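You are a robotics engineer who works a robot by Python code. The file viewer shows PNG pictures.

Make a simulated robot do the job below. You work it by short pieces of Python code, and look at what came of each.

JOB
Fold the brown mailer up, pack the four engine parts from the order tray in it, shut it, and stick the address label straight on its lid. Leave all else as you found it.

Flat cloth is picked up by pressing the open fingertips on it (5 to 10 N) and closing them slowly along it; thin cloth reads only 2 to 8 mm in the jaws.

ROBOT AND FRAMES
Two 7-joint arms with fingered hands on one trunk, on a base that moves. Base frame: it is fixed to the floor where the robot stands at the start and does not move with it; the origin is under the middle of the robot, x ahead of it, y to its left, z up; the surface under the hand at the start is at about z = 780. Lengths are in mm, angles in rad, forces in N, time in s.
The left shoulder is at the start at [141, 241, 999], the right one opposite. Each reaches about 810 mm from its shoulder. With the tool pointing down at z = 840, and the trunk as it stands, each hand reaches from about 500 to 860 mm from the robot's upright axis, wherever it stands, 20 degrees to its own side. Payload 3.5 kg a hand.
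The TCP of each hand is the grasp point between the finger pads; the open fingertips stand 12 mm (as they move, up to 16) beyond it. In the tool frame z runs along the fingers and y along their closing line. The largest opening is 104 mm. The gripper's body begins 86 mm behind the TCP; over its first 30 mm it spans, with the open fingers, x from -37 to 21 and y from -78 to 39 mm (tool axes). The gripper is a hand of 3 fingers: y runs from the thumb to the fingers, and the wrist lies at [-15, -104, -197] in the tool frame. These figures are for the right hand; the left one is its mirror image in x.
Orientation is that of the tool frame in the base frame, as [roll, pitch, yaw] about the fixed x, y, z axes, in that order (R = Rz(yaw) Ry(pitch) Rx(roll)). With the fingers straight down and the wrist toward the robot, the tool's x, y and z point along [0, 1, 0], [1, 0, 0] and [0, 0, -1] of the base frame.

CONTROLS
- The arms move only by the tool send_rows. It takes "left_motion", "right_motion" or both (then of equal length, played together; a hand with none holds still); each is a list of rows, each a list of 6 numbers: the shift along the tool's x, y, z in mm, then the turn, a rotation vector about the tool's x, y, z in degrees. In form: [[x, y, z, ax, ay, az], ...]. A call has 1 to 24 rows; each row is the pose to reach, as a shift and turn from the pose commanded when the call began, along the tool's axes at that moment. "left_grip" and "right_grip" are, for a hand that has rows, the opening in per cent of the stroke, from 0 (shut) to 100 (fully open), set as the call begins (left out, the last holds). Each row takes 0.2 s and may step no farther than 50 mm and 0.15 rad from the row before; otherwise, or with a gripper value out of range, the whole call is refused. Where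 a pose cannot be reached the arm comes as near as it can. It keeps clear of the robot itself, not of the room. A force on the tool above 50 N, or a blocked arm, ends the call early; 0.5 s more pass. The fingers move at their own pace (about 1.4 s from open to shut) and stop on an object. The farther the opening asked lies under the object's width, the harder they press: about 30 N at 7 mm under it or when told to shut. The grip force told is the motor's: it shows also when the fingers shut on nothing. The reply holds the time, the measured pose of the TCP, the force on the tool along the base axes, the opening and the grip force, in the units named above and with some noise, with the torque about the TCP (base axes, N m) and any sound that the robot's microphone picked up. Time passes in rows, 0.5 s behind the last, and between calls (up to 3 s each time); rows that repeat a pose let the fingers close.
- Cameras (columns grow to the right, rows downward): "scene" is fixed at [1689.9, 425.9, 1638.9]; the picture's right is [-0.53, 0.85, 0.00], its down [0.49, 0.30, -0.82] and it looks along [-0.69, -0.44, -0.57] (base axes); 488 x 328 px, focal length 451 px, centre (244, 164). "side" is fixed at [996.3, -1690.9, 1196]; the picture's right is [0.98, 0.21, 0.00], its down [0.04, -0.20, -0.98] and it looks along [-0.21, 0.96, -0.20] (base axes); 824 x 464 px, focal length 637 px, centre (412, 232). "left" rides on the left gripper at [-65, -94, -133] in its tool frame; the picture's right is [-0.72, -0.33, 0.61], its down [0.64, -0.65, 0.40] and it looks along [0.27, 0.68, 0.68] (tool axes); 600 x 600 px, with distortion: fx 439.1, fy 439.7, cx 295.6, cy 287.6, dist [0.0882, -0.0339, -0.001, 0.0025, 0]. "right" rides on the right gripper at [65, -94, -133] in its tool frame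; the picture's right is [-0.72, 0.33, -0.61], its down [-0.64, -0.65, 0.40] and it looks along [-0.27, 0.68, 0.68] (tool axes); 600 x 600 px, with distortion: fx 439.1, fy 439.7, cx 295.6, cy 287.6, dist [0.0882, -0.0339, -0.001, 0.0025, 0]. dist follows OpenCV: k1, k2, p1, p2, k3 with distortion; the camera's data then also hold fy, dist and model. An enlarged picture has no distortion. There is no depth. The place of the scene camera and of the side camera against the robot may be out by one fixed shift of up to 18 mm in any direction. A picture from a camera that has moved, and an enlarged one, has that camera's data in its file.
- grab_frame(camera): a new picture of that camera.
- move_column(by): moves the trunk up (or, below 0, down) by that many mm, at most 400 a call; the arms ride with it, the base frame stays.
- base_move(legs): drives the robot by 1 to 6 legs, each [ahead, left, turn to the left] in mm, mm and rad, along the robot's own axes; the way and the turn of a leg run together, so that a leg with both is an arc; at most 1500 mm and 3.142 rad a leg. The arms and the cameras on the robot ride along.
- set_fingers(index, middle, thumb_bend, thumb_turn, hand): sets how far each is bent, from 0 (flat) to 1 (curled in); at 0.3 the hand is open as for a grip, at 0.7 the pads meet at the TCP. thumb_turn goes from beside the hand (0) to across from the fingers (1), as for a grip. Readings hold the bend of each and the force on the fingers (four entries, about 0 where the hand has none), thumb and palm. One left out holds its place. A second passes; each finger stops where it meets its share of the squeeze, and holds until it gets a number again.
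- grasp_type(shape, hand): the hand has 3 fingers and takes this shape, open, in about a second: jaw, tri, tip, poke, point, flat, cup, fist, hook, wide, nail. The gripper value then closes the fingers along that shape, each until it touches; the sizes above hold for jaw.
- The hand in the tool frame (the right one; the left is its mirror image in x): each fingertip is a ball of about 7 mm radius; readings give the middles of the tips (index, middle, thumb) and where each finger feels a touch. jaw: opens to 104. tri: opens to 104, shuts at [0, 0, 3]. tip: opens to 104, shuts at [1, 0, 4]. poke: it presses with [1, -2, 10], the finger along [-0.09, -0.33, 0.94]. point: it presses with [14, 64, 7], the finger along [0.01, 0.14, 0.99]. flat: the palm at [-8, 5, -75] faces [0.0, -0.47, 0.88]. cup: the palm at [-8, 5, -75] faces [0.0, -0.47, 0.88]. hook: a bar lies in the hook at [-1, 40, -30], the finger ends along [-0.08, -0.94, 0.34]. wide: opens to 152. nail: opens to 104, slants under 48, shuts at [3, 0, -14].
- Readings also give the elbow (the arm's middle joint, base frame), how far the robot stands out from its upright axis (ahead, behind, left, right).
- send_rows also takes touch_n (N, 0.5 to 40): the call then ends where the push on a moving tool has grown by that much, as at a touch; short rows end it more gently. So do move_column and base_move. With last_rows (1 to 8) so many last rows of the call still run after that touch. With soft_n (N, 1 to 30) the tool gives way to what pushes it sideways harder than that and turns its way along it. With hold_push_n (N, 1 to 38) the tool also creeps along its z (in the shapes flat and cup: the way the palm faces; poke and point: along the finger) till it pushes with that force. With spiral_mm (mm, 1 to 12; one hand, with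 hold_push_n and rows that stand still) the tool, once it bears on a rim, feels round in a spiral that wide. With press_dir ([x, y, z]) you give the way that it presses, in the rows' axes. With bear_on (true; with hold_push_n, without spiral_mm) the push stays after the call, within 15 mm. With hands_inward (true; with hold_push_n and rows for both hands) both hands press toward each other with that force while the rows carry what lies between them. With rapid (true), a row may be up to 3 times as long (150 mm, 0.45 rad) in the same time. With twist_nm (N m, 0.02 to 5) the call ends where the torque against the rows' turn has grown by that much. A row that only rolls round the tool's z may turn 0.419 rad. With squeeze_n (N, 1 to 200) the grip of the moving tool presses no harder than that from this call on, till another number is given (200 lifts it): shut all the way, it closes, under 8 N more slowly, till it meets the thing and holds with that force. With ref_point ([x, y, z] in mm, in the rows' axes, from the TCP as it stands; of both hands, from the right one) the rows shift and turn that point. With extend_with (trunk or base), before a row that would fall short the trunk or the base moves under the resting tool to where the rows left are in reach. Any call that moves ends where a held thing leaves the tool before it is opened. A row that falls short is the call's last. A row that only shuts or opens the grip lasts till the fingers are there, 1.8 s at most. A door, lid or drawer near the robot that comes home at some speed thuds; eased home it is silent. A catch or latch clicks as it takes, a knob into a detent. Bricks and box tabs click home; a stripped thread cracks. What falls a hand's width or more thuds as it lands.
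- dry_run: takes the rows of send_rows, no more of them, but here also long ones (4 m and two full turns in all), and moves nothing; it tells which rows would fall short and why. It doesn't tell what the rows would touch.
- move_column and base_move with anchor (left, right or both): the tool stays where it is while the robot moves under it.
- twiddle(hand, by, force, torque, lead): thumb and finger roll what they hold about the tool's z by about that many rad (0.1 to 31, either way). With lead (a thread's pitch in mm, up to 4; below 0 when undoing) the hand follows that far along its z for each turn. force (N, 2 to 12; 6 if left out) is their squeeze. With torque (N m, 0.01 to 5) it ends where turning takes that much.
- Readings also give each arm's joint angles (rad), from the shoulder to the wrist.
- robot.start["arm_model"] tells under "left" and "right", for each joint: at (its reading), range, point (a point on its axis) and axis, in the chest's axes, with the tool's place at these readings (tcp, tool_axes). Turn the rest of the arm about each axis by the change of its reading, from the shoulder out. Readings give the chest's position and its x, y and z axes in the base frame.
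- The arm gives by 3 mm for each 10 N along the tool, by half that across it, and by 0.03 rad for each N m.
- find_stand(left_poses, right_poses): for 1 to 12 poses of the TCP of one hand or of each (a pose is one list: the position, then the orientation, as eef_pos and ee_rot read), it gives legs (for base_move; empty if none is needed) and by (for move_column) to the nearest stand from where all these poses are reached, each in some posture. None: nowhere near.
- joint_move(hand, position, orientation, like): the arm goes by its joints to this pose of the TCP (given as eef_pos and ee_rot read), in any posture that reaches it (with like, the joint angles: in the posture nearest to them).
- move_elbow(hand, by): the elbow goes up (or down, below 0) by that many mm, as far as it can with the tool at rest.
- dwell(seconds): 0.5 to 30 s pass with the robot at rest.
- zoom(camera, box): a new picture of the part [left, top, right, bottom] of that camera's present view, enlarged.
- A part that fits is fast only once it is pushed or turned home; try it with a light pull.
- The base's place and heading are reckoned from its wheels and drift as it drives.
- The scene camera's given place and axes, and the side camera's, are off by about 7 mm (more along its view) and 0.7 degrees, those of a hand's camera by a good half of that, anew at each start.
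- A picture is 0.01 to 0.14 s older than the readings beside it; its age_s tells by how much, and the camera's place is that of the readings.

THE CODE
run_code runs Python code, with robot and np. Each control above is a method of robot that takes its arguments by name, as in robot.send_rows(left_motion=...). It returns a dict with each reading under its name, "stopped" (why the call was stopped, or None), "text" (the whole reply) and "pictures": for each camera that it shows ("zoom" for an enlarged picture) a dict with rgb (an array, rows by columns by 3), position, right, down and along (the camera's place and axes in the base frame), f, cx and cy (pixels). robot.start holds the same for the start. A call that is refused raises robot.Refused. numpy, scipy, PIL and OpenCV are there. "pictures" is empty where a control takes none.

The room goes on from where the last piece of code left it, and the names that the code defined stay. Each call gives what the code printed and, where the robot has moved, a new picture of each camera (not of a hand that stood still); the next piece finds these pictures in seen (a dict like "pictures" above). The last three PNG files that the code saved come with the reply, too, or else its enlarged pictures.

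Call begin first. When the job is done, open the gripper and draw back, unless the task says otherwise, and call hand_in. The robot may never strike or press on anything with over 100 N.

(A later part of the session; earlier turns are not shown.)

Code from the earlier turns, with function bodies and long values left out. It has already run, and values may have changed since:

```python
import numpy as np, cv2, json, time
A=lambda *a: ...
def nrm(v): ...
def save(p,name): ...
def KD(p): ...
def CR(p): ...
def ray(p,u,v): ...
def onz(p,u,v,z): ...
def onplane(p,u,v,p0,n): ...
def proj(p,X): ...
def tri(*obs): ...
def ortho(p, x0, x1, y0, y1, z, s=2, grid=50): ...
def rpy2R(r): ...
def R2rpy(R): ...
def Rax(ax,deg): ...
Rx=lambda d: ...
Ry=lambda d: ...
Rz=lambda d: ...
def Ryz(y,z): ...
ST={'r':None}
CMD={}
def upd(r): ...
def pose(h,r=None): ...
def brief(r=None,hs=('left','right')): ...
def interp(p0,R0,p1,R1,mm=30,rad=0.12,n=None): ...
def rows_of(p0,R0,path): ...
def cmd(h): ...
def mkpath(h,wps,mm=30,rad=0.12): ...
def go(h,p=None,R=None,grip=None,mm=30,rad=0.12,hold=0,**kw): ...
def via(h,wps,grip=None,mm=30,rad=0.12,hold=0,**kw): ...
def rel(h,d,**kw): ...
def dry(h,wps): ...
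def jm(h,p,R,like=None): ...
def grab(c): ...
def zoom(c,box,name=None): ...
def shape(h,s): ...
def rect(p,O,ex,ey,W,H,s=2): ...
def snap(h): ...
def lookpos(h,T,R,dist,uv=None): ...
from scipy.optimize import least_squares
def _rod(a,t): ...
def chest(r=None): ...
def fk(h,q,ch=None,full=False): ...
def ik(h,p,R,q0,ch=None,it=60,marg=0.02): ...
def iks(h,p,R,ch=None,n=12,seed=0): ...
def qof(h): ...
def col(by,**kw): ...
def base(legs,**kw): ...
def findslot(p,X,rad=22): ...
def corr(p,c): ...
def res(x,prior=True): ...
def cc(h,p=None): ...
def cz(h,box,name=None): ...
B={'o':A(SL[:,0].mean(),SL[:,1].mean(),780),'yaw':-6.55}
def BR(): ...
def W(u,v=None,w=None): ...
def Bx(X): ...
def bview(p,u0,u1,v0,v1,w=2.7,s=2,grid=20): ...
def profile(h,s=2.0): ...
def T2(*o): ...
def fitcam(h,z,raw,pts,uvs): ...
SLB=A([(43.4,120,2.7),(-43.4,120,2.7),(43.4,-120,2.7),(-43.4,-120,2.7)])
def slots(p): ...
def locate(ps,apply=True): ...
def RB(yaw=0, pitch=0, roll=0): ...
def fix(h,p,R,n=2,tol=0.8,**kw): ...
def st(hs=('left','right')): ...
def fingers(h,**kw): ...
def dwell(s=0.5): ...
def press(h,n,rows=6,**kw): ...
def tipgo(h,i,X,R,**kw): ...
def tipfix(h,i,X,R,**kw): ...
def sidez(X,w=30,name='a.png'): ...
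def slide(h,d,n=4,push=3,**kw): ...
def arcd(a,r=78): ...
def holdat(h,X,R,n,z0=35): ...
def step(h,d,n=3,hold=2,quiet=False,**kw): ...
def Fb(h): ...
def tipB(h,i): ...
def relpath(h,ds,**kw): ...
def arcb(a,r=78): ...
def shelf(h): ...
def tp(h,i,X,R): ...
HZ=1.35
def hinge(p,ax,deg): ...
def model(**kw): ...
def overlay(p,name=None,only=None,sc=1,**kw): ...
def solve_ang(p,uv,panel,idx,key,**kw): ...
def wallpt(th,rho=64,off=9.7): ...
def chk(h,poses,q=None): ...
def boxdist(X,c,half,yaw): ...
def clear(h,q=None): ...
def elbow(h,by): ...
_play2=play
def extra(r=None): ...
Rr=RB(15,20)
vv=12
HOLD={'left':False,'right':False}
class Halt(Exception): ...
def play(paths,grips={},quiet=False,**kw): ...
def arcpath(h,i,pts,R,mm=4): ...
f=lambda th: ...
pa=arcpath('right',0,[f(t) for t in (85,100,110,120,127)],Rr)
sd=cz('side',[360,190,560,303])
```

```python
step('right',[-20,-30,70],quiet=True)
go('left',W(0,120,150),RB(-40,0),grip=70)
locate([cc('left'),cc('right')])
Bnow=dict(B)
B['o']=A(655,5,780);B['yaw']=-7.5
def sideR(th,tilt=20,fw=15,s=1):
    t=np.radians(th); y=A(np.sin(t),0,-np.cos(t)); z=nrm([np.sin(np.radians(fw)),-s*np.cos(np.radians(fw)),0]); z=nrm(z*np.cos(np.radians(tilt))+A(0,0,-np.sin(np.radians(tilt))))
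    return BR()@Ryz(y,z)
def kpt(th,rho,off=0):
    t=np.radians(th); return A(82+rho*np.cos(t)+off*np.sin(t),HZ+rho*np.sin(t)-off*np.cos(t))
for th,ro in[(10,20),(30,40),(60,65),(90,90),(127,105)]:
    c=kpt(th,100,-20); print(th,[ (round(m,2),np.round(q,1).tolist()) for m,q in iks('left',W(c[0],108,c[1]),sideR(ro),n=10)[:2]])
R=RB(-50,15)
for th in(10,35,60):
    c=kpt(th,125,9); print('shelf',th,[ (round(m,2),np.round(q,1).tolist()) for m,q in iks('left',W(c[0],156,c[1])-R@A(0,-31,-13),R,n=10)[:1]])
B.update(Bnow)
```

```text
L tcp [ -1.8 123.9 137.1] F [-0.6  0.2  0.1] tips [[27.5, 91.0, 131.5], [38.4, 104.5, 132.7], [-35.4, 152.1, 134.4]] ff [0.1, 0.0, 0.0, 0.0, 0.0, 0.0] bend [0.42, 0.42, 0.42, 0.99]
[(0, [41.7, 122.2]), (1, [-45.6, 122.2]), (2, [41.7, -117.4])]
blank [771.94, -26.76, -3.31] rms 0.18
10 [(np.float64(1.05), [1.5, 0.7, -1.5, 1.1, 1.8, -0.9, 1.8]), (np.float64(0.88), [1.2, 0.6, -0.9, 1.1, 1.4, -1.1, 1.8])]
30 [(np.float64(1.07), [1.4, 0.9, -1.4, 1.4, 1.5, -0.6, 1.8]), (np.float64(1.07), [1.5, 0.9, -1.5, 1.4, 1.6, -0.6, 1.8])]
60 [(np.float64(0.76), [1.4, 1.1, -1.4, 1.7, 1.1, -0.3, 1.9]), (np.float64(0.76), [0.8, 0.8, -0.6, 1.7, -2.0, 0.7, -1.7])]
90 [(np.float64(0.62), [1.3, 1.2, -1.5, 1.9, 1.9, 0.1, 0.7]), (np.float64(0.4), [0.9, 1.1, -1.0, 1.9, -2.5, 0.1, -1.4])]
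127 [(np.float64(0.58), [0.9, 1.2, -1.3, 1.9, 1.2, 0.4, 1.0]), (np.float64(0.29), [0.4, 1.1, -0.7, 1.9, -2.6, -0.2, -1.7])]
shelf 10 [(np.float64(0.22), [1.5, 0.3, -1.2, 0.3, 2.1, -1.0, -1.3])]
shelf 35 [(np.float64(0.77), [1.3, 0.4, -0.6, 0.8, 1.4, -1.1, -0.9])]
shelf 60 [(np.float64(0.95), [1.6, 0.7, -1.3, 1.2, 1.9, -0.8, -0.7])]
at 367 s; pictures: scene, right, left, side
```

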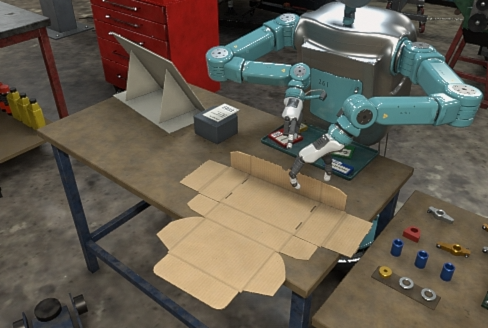

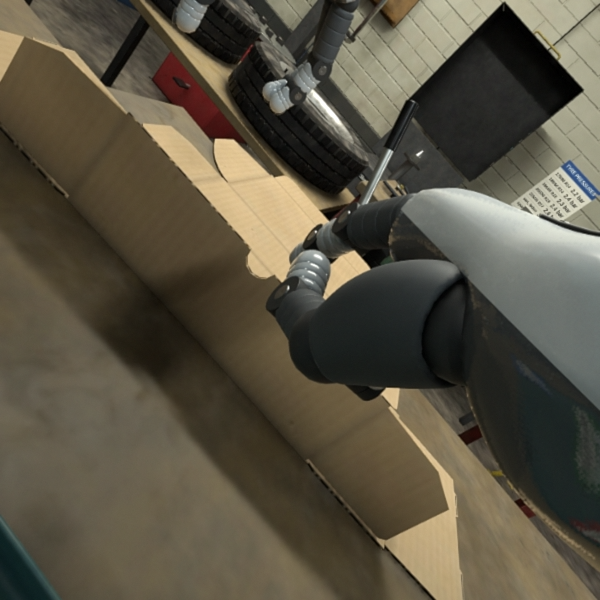

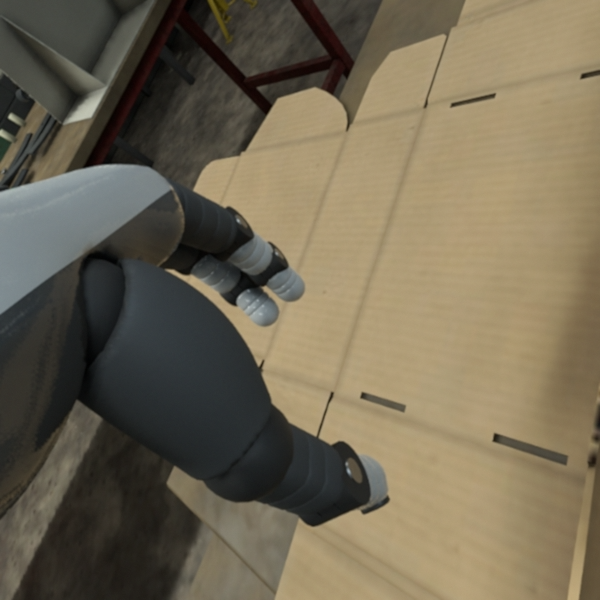

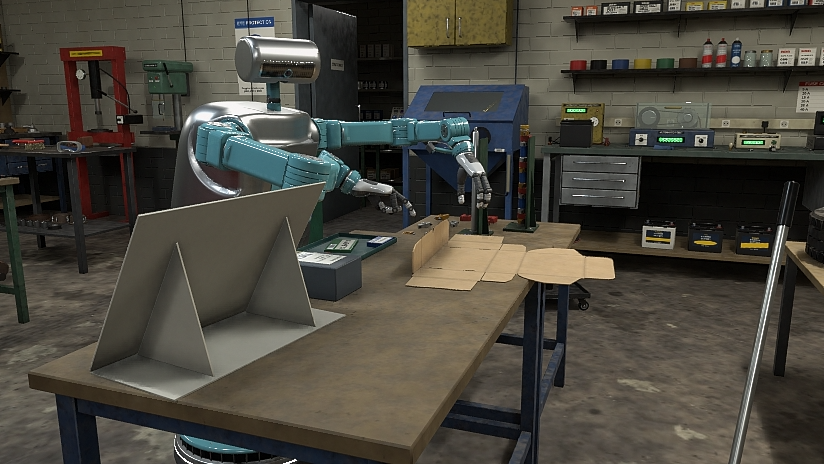

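```python
go('left',A(720,270,1020),RB(-40,5),quiet=True)
shape('right','jaw'); Rr=RB(0,10)
go('right',W(-82,35,130),Rr,grip=40,hold=5,quiet=True); fix('right',W(-82.5,35,100),Rr)
go('right',W(-82.5,35,56),mm=8,touch_n=3)
go('right',grip=0,hold=8,squeeze_n=14); HOLD['right']=True
print(ST['r']['right_width'],ST['r']['right_finger_force'],qof('right'))
z=sidez(W(-82,35,60),45)
```

```text
R tcp [-80.5  38.   56.3] F [-0.5 -0.1  0.4] tips [[-51.9, 43.2, 57.2], [-52.1, 27.4, 58.1], [-108.1, 37.9, 48.4]] ff [0.0, 0.1, 0.0, 0.1, 0.0, 0.0] bend [0.54, 0.54, 0.53, 1.0]
R tcp [-80.5  38.   56.2] F [0.5 0.2 0.6] tips [[-77.1, 44.7, 52.9], [-76.0, 27.1, 56.0], [-89.5, 38.4, 52.3]] ff [9.8, 1.8, 0.0, 0.1, 11.5, 0.0] bend [0.7, 0.71, 0.68, 1.0]
0.0 13.8 [ 1.6 -0.  -1.6  1.6  0.5 -1.5  1.6]
at 380 s; pictures: scene, right, left, side, a.png
```

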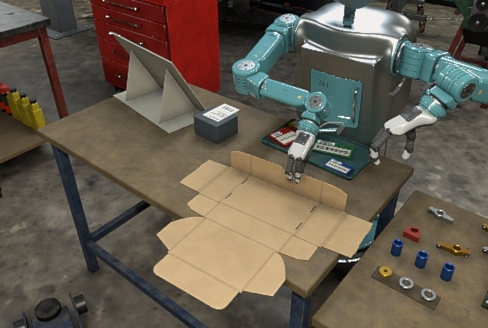

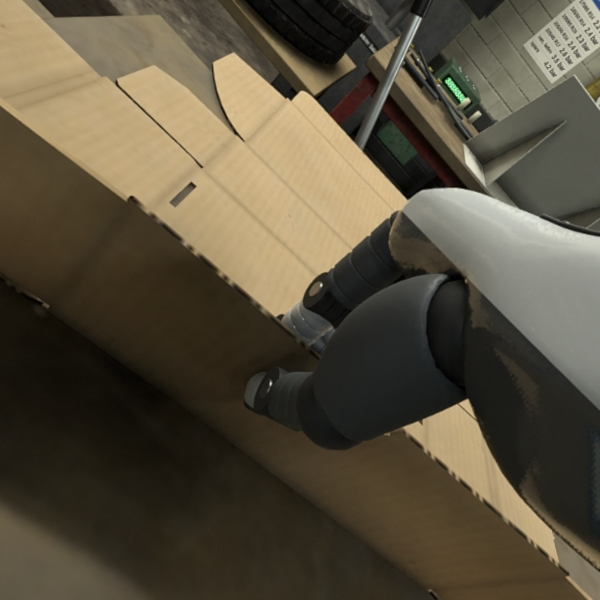

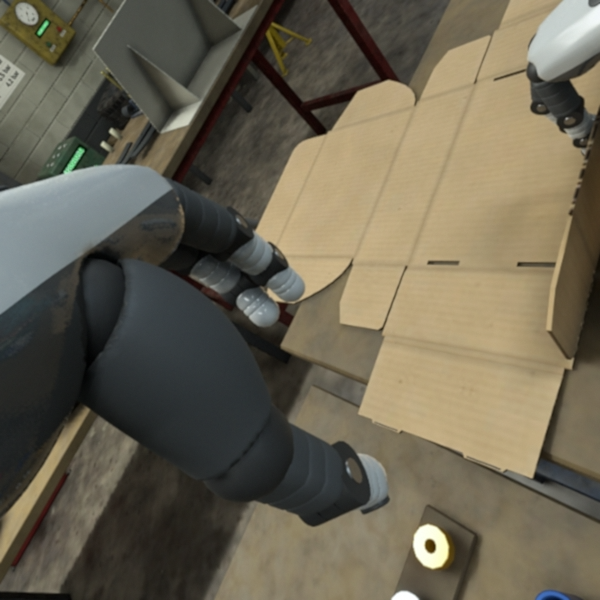

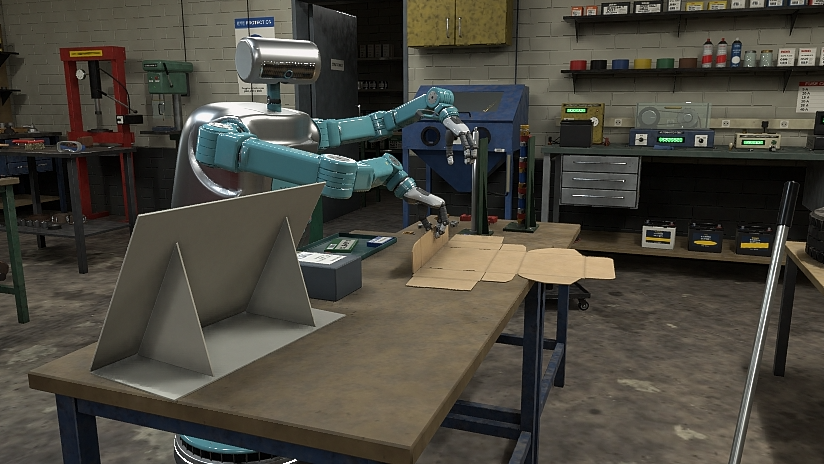

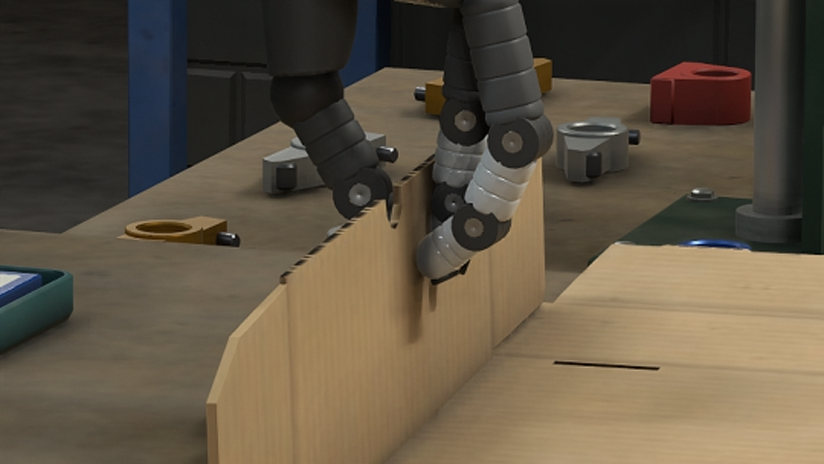

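```python
def carry(h,o,yaw,n=16,dz=0):
    p0,R0=cmd(h); o0=B['o'].copy(); y0=B['yaw']; path=[]
    for i in range(1,n+1):
        f=i/n; Q=Rz((yaw-y0)*f); path.append((o0+(A(o)-o0)*f+Q@(p0-o0)+A(0,0,dz*min(1,3*f)),Q@R0))
    B['o']=A(o);B['yaw']=yaw
    return play({h:path+[path[-1]]})
CMD.pop('right',None)
carry('right',[655,5,780],-7.5)
locate([cc('left'),cc('right')])
sc=cz('scene',[150,100,410,290]); overlay(sc,'a.png',sc=2,F=90)
```

```text
R tcp [-80.7  37.5  56.7] F [-0.  -0.6  0.2] tips [[-78.8, 47.8, 52.7], [-76.2, 26.6, 56.5], [-90.1, 38.6, 52.5]] ff [10.8, 3.0, 0.0, 0.1, 13.9, 0.0] bend [0.71, 0.71, 0.67, 1.0]
[(0, [38.4, 133.3]), (0, [39.1, 134.8])]
too few
at 384 s; pictures: scene, right, side, a.png
```

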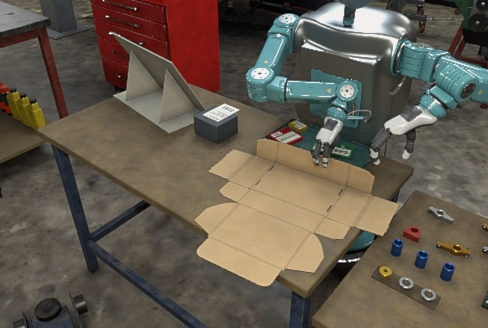

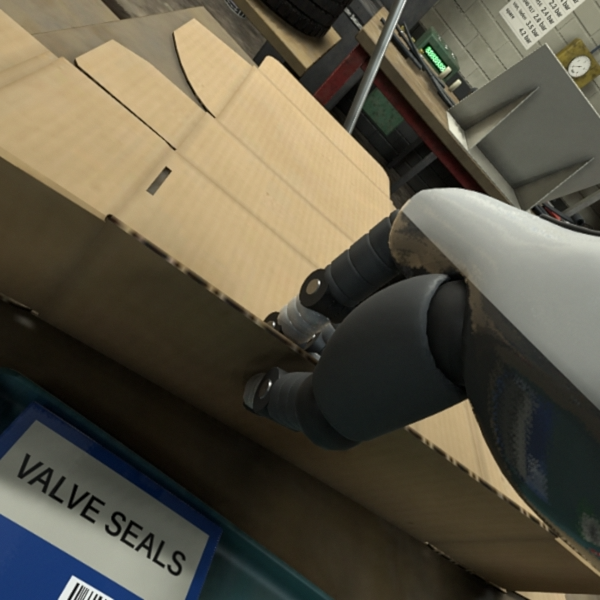

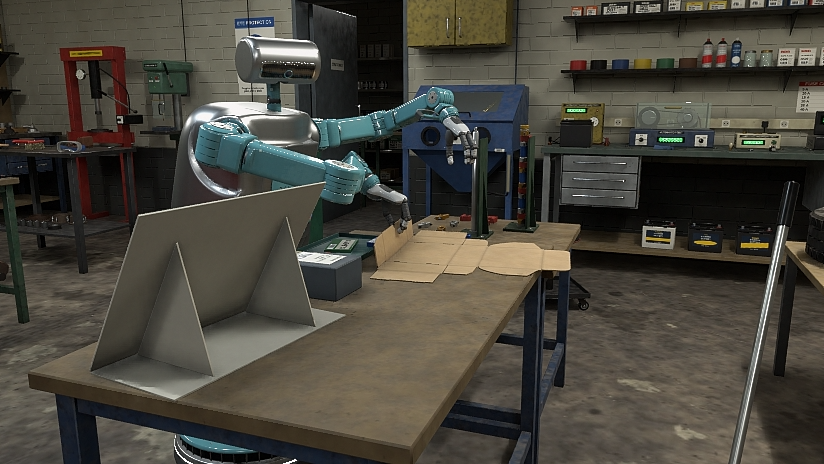

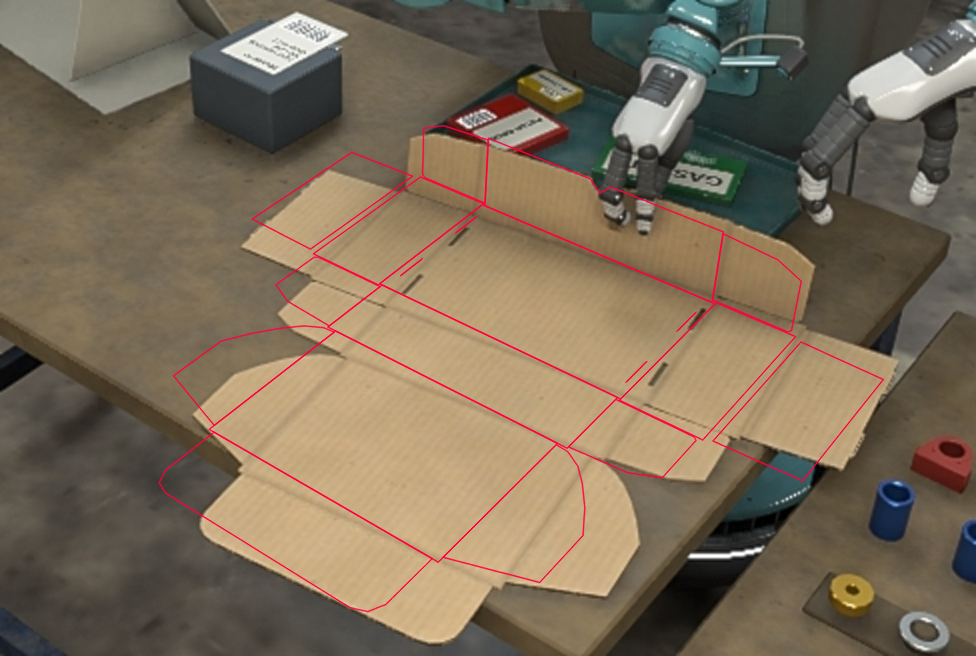

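```python
def fitB(Xs,idx):
    def f(x): return np.concatenate([((Rz(x[2])@SLB[j])[:2]+x[:2]-X[:2]) for j,X in zip(idx,Xs)])
    s=least_squares(f,[B['o'][0],B['o'][1],B['yaw']]);print('blank',s.x.round(2).tolist(),'rms',s.fun.std().round(2))
    B['o']=A(s.x[0],s.x[1],780);B['yaw']=s.x[2]
fitB([onz(sc,u/2-.25,v/2-.25,782.7) for u,v in[(658,374),(697,319),(412,285),(458,236)]],[0,1,2,3])
pl=cc('left');locate([pl,cc('right')])
overlay(pl,'a.png',F=90,sc=1.5)
print(Bx([552,145,800]),Bx([502,-202,800]),Bx([375,301,780]),Bx([1020,206,780]))
```

```text
blank [664.45, 16.19, -0.49] rms 0.87
[(0, [45.0, 116.3]), (0, [45.9, 117.7])]
too few
[-113.5  127.8   20. ] [-160.6 -219.6   20. ] [-291.9  282.3    0. ] [353.9 192.8   0. ]
at 384 s; pictures: a.png
```

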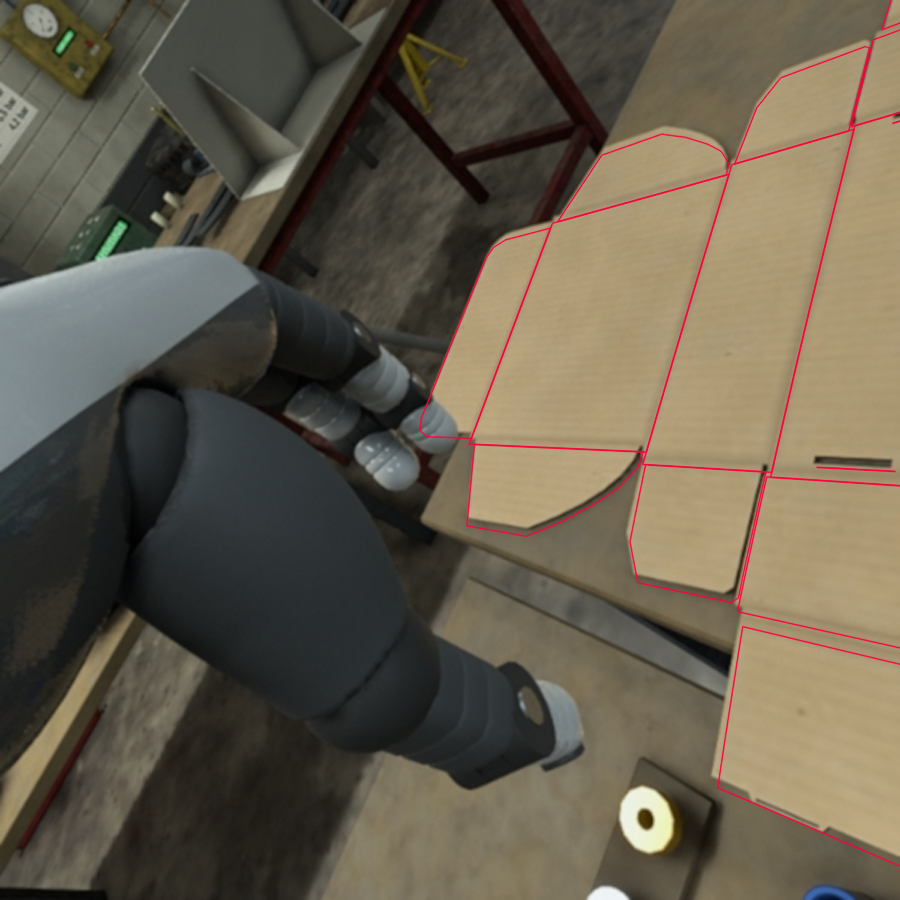

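```python
OFF=A(-0.5,-2.5,0)
_cc,_cz=cc,cz
def cc(h,p=None):
    q=_cc(h,p)
    if h in('scene','side'): q['position']=q['position']+OFF
    return q
def cz(h,box,name=None):
    q=_cz(h,box,name)
    if h in('scene','side'): q['position']=q['position']+OFF
    return q
B['o']=B['o']+OFF
def fmid(h): 
    t=np.array(ST['r'][h+'_fingertips'],float); return (t[0]+t[1])/2
def fp(h,X,R): return (A(X)-R@fmid(h),R)
Rl=sideR(10,15,15)
wps=[(A(740,290,1020),sideR(60,50,15)),fp('left',W(185,235,130),Rl),fp('left',W(185,235,30),Rl),fp('left',W(185,105,15),Rl)]
chk('left',wps); dry('left',wps)
via('left',wps[:2],rad=0.1); print(qof('left'),ST['r']['left_elbow'])
```

```text
err 0.0 0.0 q [1.88, 1.46, -1.39, 1.87, 1.52, -1.01, 1.23] marg 0.65
  err 0.1 0.0 q [1.74, 0.92, -1.41, 0.97, 2.06, -1.27, 1.82] marg 0.73
  err 0.0 0.0 q [1.54, 0.88, -1.41, 0.9, 2.1, -1.12, 1.66] marg 0.76
  err 0.1 0.0 q [1.56, 0.75, -1.51, 1.13, 1.96, -0.9, 2.0] marg 0.9
every row is in reach
left fingertips at the last pose, as now bent (base frame): [[860.0, 116.0, 800.0], [843.0, 113.0, 798.0], [844.0, 90.0, 883.0]]
L tcp [184.9 227.8 174.9] F [ 0.4 -0.9 -0.4] tips [[196.6, 237.4, 133.1], [179.5, 234.6, 130.9], [181.5, 211.8, 215.7]] ff [0.0, 0.0, 0.0, 0.0, 0.0, 0.0] bend [0.42, 0.42, 0.42, 0.99]
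[ 1.7  0.9 -1.3  1.   2.  -1.3  1.8] [500.0, 404.3, 1078.8]
at 391 s; pictures: scene, left, side
```

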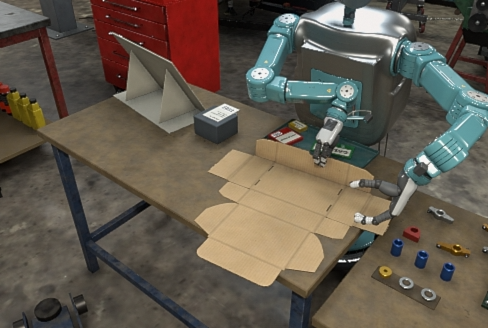

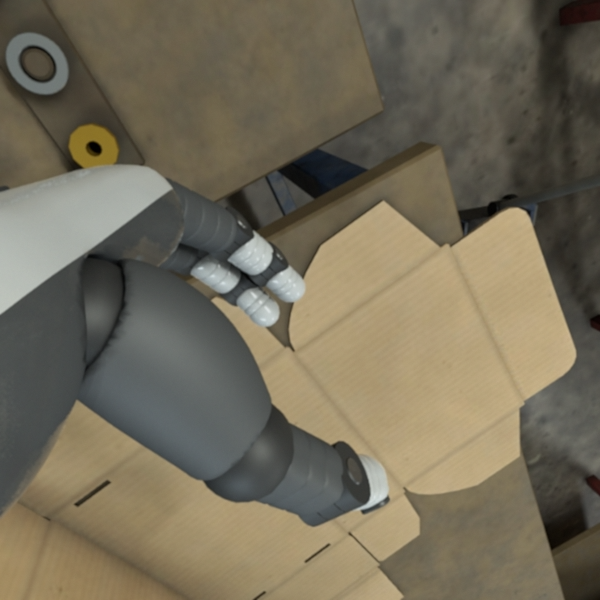

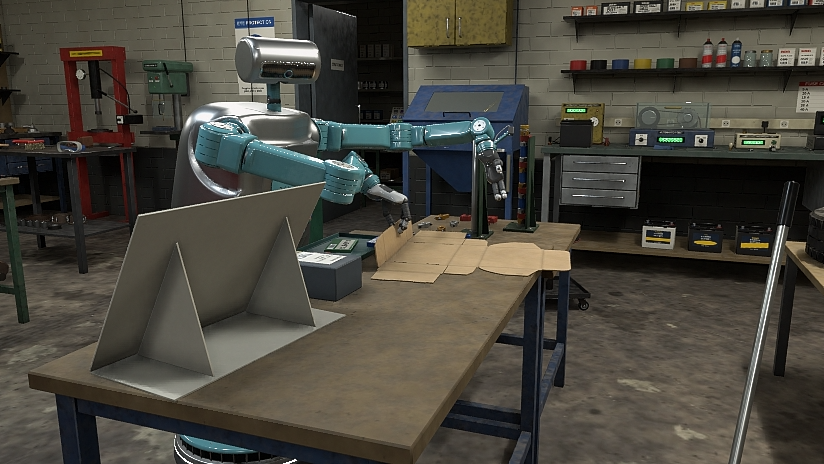

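```python
go('left',*fp('left',W(188,238,18),Rl),mm=12)
CMD.pop('right',None); pr0,Rr0=pose('right')
piv=W(330,0,0); axv=nrm(A(1020-875,206+987,0))
def tilt(a,fr=0.5): return (piv+Rax(axv,a)@(pr0-piv),Rax(axv,a*fr)@Rr0)
print([tilt(a)[0] for a in(6,12,18)]); chk('right',[tilt(a) for a in(6,12,18)])
via('right',[tilt(a) for a in(3,6,9,12,15,18)],mm=9)
sd=cz('side',[340,150,600,296],'a.png')
```

```text
L tcp [181.8 230.   62.2] F [ 0.3  0.5 -0.2] tips [[193.5, 239.4, 20.4], [176.4, 236.8, 18.1], [178.2, 214.0, 103.0]] ff [0.0, 0.0, 0.0, 0.0, 0.0, 0.1] bend [0.42, 0.42, 0.42, 0.99]
[array([588.1,  52. , 879.8]), array([600.7,  50.5, 921.9]), array([617.6,  48.4, 962.4])]
  err 0.0 0.0 q [1.57, -0.18, -1.5, 1.78, 0.6, -1.94, 1.74] marg 0.07
  err 0.0 0.0 q [1.64, -0.18, -1.38, 1.72, 0.7, -1.95, 1.65] marg 0.05
  err 0.1 0.0 q [1.71, -0.19, -1.28, 1.62, 0.79, -1.96, 1.54] marg 0.05
R tcp [-46.6  32.8 182.3] F [ 1.2  0.1 -0.9] tips [[-42.8, 38.0, 177.8], [-42.1, 21.5, 179.5], [-55.7, 33.6, 180.4]] ff [7.8, 4.2, 0.0, 0.0, 11.8, 0.0] bend [0.71, 0.71, 0.68, 1.0]
at 397 s; pictures: scene, right, left, side, a.png
```

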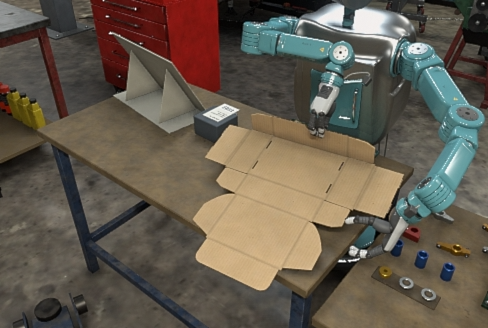

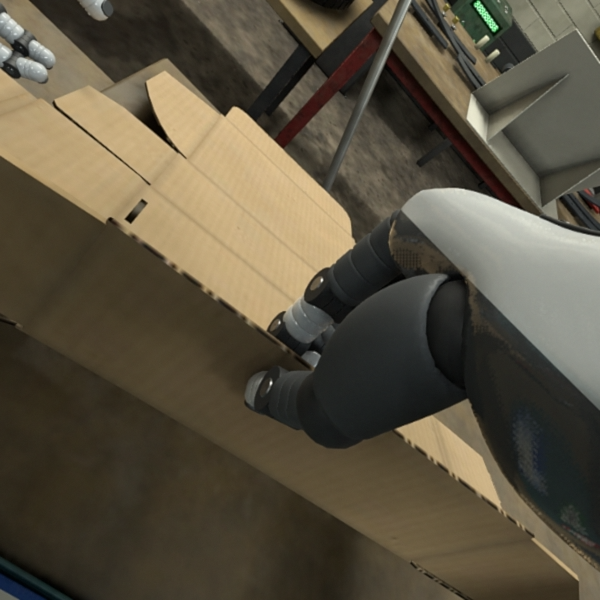

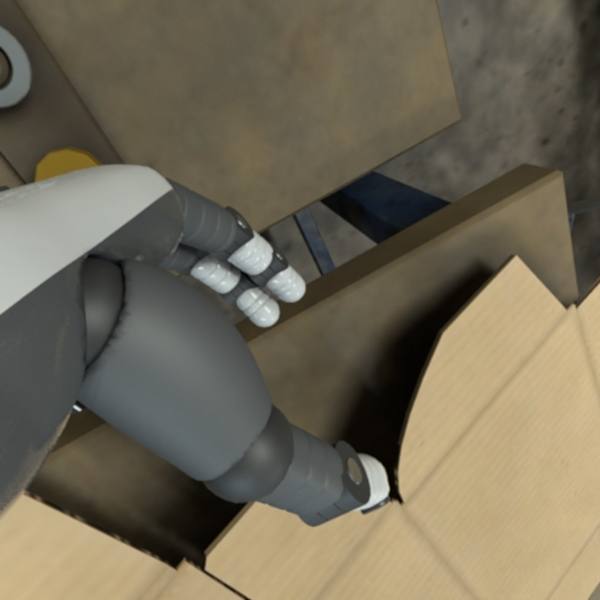

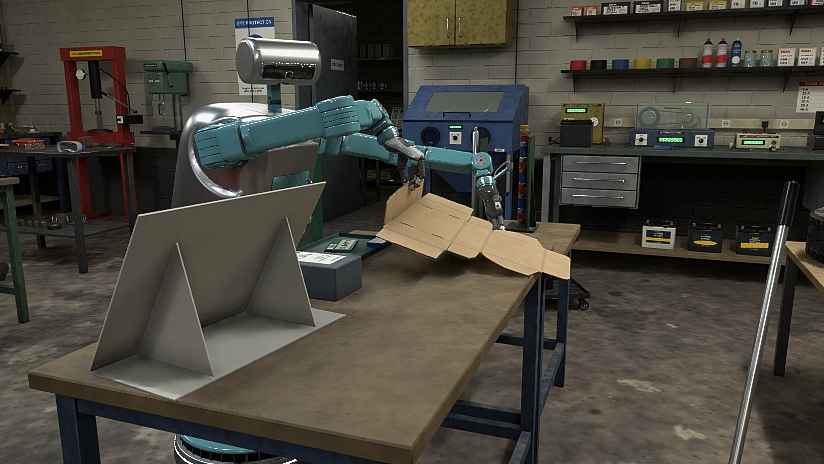

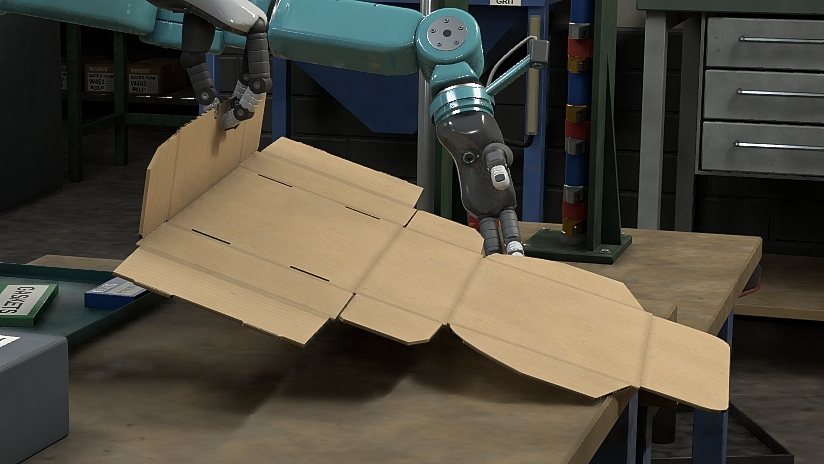

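```python
pl=cc('left'); root=Bx(T2((pl,401,502),(sd,485,256)))
T2((pl,571,307),(sd,651,314))
go('left',*fp('left',W(root[0]+20,175,13),Rl),mm=8,touch_n=3)
go('left',*fp('left',W(root[0]+20,root[1]-12,13),Rl),mm=6,touch_n=3)
sd=sidez(W(180,100,40),60)
```

```text
[840.1 125.1 831.9] [175.2 112.9  51.9] [2.6, 2.6]
[992.  113.1 785.7] [327.2 102.2   5.7] [1.9, 1.9]
touch at row 7
L tcp [189.3 193.5  56.8] F [0.8 0.5 0.9] tips [[200.9, 203.1, 15.0], [183.9, 200.4, 12.8], [185.9, 177.5, 97.6]] ff [0.0, 1.1, 0.0, 0.0, 0.0, 0.0] bend [0.42, 0.42, 0.42, 0.99]
touch at row 10
L tcp [188.6 145.8  58.7] F [ 0.8 -1.5  2.4] tips [[200.3, 155.1, 16.9], [183.2, 152.4, 14.6], [185.1, 130.1, 99.6]] ff [0.0, 2.6, 0.0, 0.1, 0.1, 0.0] bend [0.42, 0.42, 0.41, 0.99]
at 403 s; pictures: scene, left, side, a.png
```

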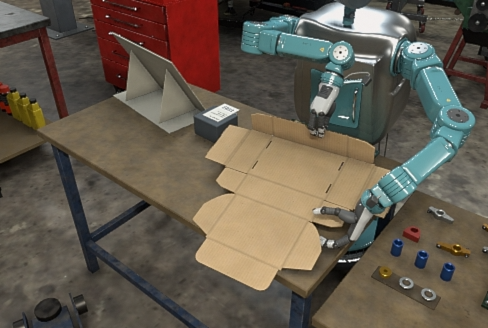

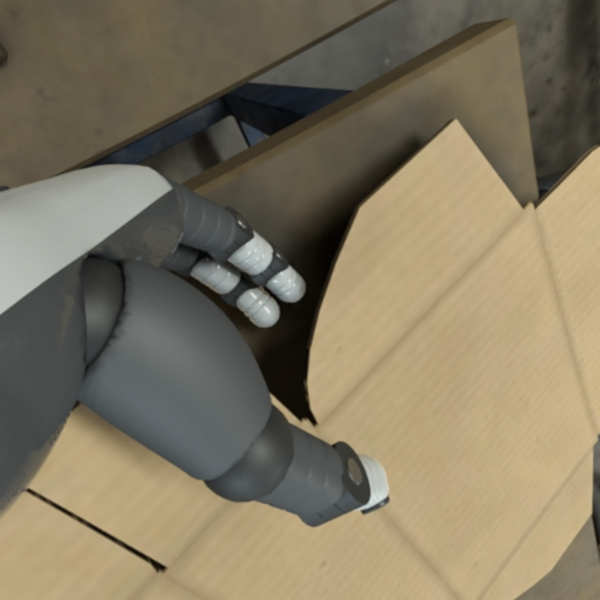

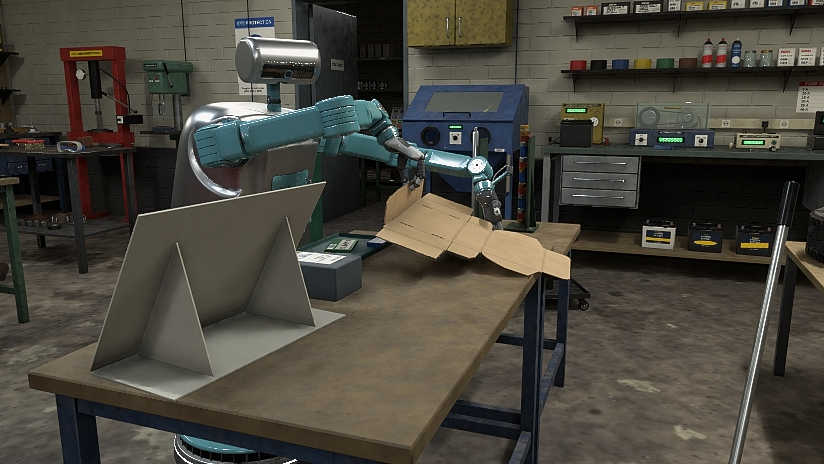

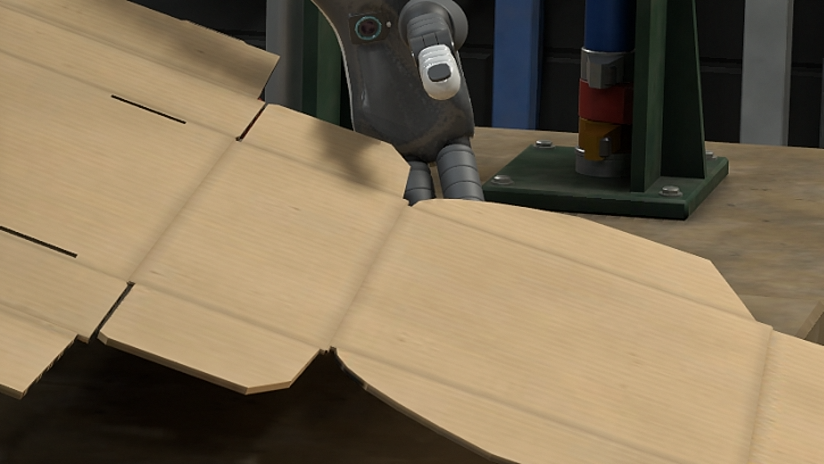

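```python
go('left',*fp('left',W(192,152,22),Rl),mm=6,quiet=True)
go('left',*fp('left',W(192,100,22),Rl),mm=6,touch_n=3)
via('right',[tilt(a) for a in(15,12,9,6,3,1)],mm=8); st(('left',))
sd=cz('side',[340,150,600,296],'a.png')
```

```text
touch at row 9
L tcp [187.8  93.5  64.5] F [ 1.5  0.9 -0.6] tips [[199.4, 102.7, 22.7], [182.5, 100.0, 20.3], [184.2, 77.7, 105.3]] ff [0.0, 0.4, 0.1, 0.1, 0.0, 0.7] bend [0.42, 0.42, 0.41, 0.99]
R tcp [-84.8  35.7  65. ] F [-0.4 -0.6  1.3] tips [[-80.4, 42.0, 61.5], [-83.3, 23.9, 63.5], [-94.6, 38.2, 60.5]] ff [9.1, 3.1, 0.0, 0.0, 12.3, 0.1] bend [0.7, 0.71, 0.68, 1.0]
L tcp [187.8  93.6  64.3] F [ 0.3 -0.6 -1.4] tips [[199.3, 102.9, 22.4], [181.1, 99.3, 20.4], [184.3, 77.9, 105.2]] ff [0.2, 0.6, 0.0, 0.0, 0.1, 0.0] bend [0.42, 0.42, 0.41, 0.99]
at 410 s; pictures: scene, right, left, side, a.png
```

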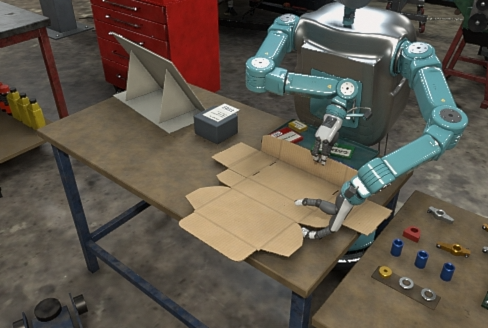

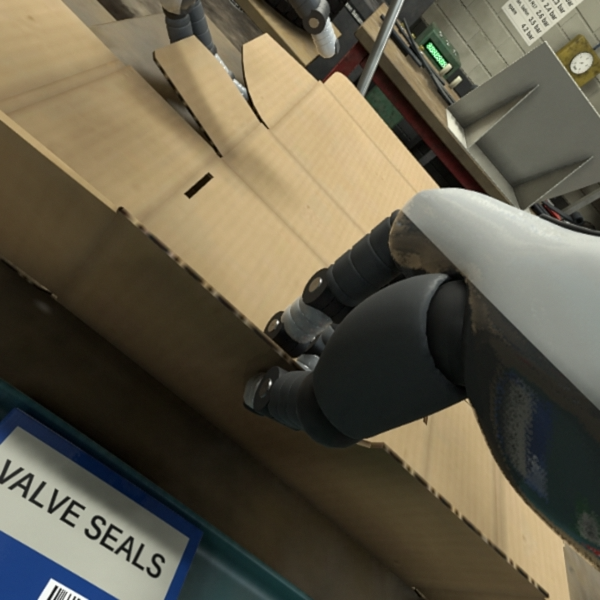

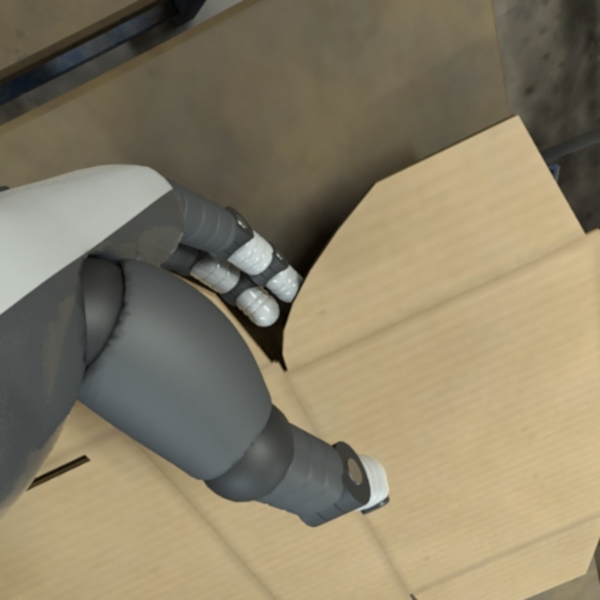

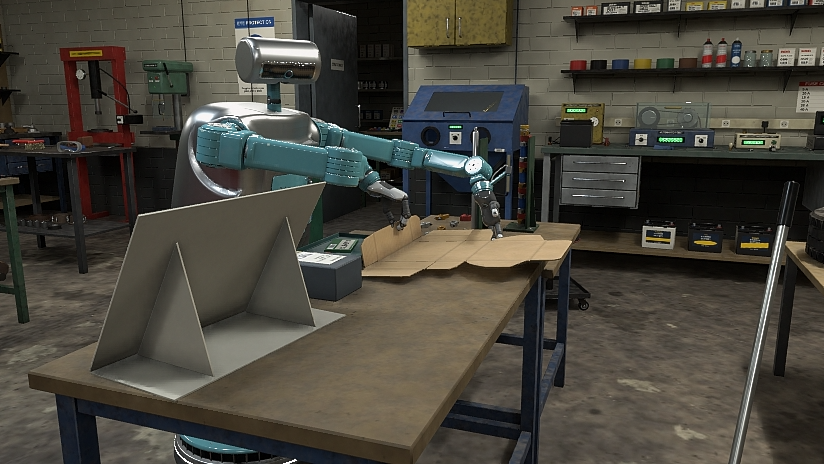

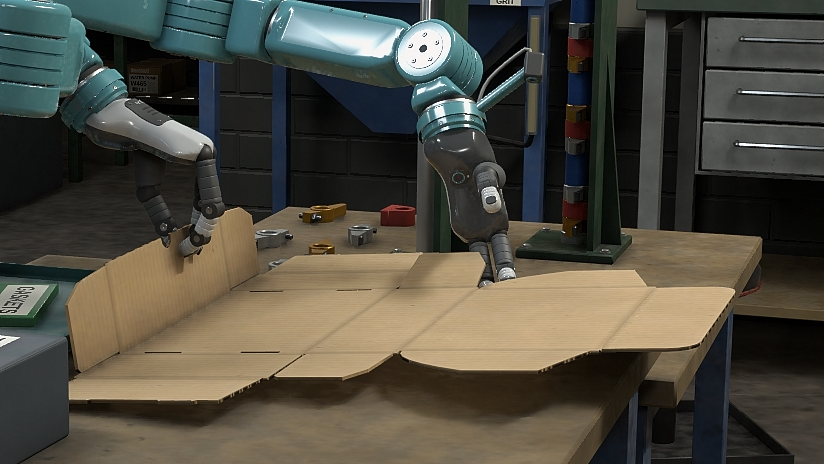

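```python
pl=cc('left'); pr=cc('right'); sc=cz('scene',[170,100,400,270],'a.png')
root=Bx(T2((pl,285,371),(pr,268,129)))
T2((pl,60,474),(pr,199,186))
s2=cz('scene',[190,120,290,187],'b.png')
```

```text
[836.6  84.8 810.9] [172.1  72.5  30.9] [0.9, 0.9]
[722.6 107.2 798.7] [57.9 94.  18.7] [0.6, 0.6]
at 410 s; pictures: a.png, b.png
```

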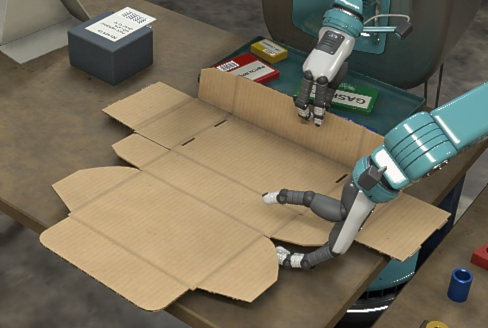

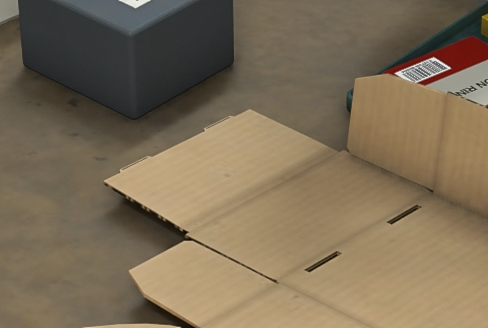

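```python
B['o']=W(-3,-18,0); B['yaw']=-9.0
print(Bx(pose('left')[0]+pose('left')[1]@fmid('left')))
Rl=sideR(28,15,12)
chk('left',[fp('left',W(205,132,25),Rl)])
via('right',[tilt(a) for a in(3,6,9)],mm=8,quiet=True)
go('left',*fp('left',W(190,160,25),Rl),mm=5,rad=0.05)
go('left',*fp('left',W(205,132,25),Rl),mm=5,touch_n=2.5)
via('right',[tilt(a) for a in(6,3,0.5)],mm=8); st(('left',))
sd=cz('side',[340,150,600,296],'a.png')
```

```text
[173.4 146.4  21.4]
  err 0.0 0.0 q [1.46, 0.63, -1.28, 0.95, 1.89, -0.91, 1.49] marg 0.91
L tcp [172.8 151.4  62.8] F [-0.1  0.5  0. ] tips [[197.9, 161.2, 27.5], [181.8, 160.8, 20.2], [154.9, 134.1, 99.0]] ff [0.2, 0.0, 0.0, 0.1, 0.1, 0.0] bend [0.42, 0.42, 0.41, 0.99]
L tcp [188.5 122.8  65.7] F [-0.2 -0.  -0.5] tips [[213.5, 133.2, 31.8], [197.5, 132.1, 23.1], [170.6, 105.5, 101.9]] ff [0.3, 0.1, 0.1, 0.0, 0.0, 0.1] bend [0.42, 0.42, 0.41, 0.99]
R tcp [-89.2  46.5  63. ] F [-0.8 -0.4  8.9] tips [[-85.6, 55.7, 59.8], [-85.9, 36.6, 60.8], [-99.1, 48.3, 59.4]] ff [14.7, 1.4, 0.0, 0.1, 15.0, 0.1] bend [0.7, 0.72, 0.68, 1.0]
L tcp [187.2 122.1  66.2] F [-0.2 -0.6 -0.9] tips [[212.2, 133.3, 30.8], [196.3, 131.4, 23.6], [169.2, 104.8, 102.4]] ff [0.6, 0.0, 0.1, 0.0, 0.0, 0.0] bend [0.42, 0.42, 0.41, 0.99]
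at 419 s; pictures: scene, right, left, side, a.png
```

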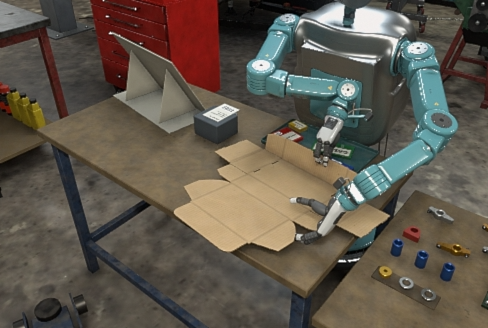

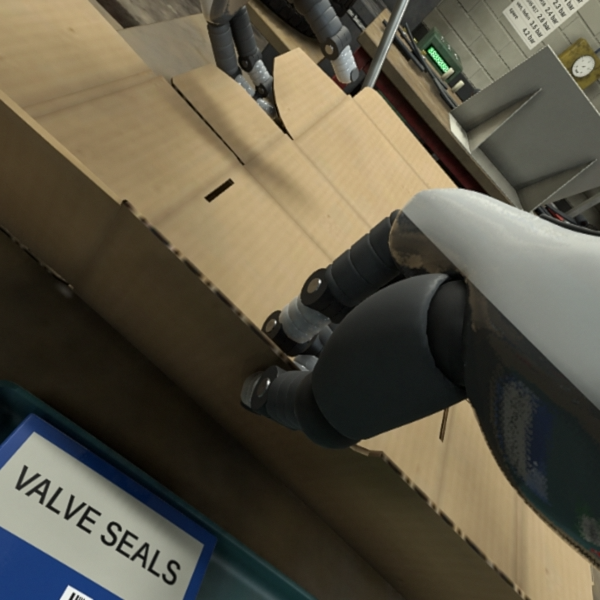

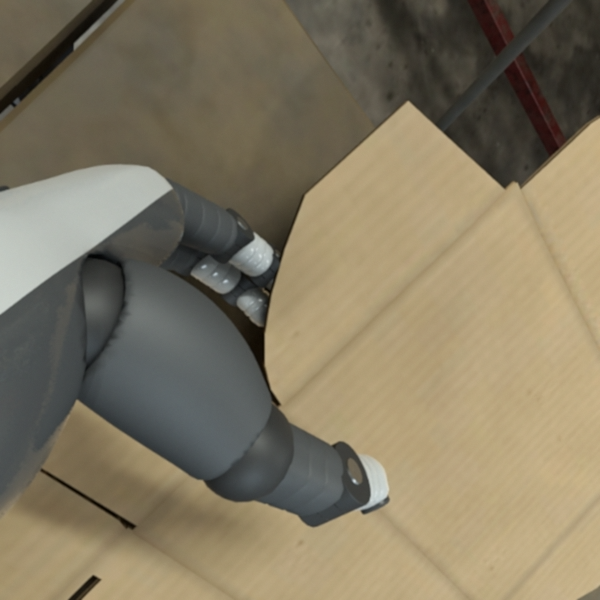

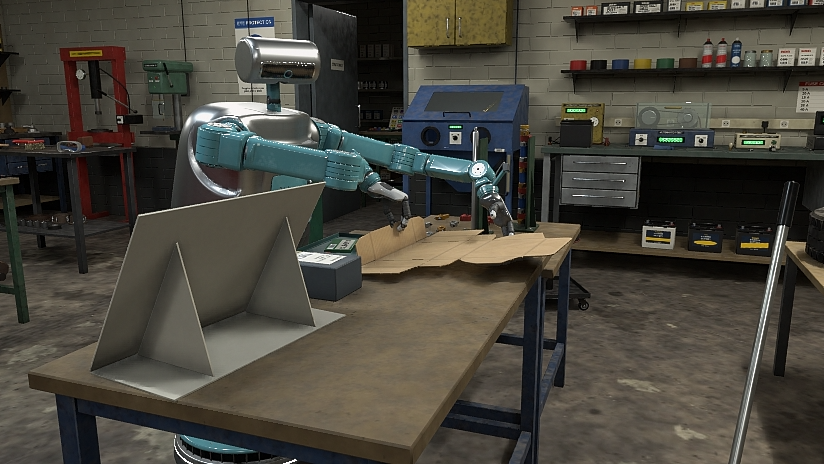

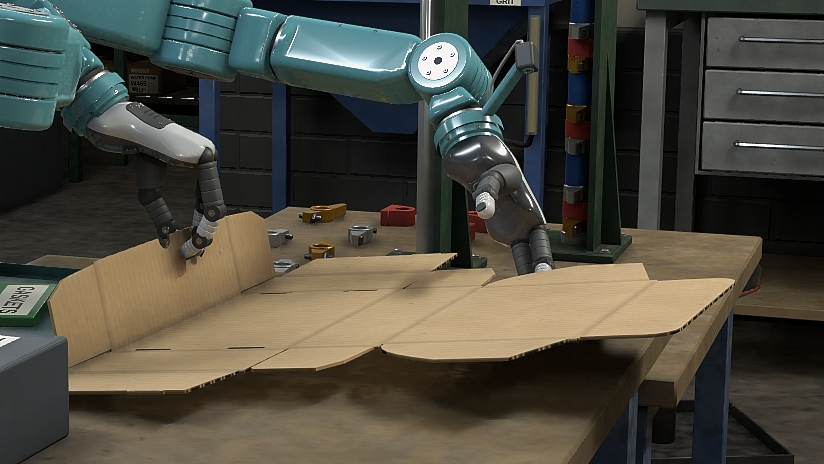

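```python
step('right',[0,0,3],n=2)
pl=cc('left'); pr=cc('right'); s2=cz('scene',[190,110,310,190],'b.png'); save(pr,'a.png')
T2((pl,281,406),(pr,288,133)); T2((pl,76,594),(pr,211,196))
print(W(0,0,0))
```

```text
R tcp [-90.1  46.2  62.8] F [-0.5  0.5  4.1] tips [[-86.6, 55.5, 59.6], [-86.3, 35.5, 60.7], [-100.0, 48.0, 59.2]] ff [13.2, 0.4, 0.0, 0.0, 13.5, 0.0] bend [0.7, 0.71, 0.68, 1.0]
[842.9  73.8 817.7] [167.7 105.6  37.7] [1.8, 1.8]
[731.2 100.8 791.5] [ 53.1 114.8  11.5] [2.4, 2.4]
[660.8  -4.3 780. ]
at 419 s; pictures: scene, side, b.png, a.png
```

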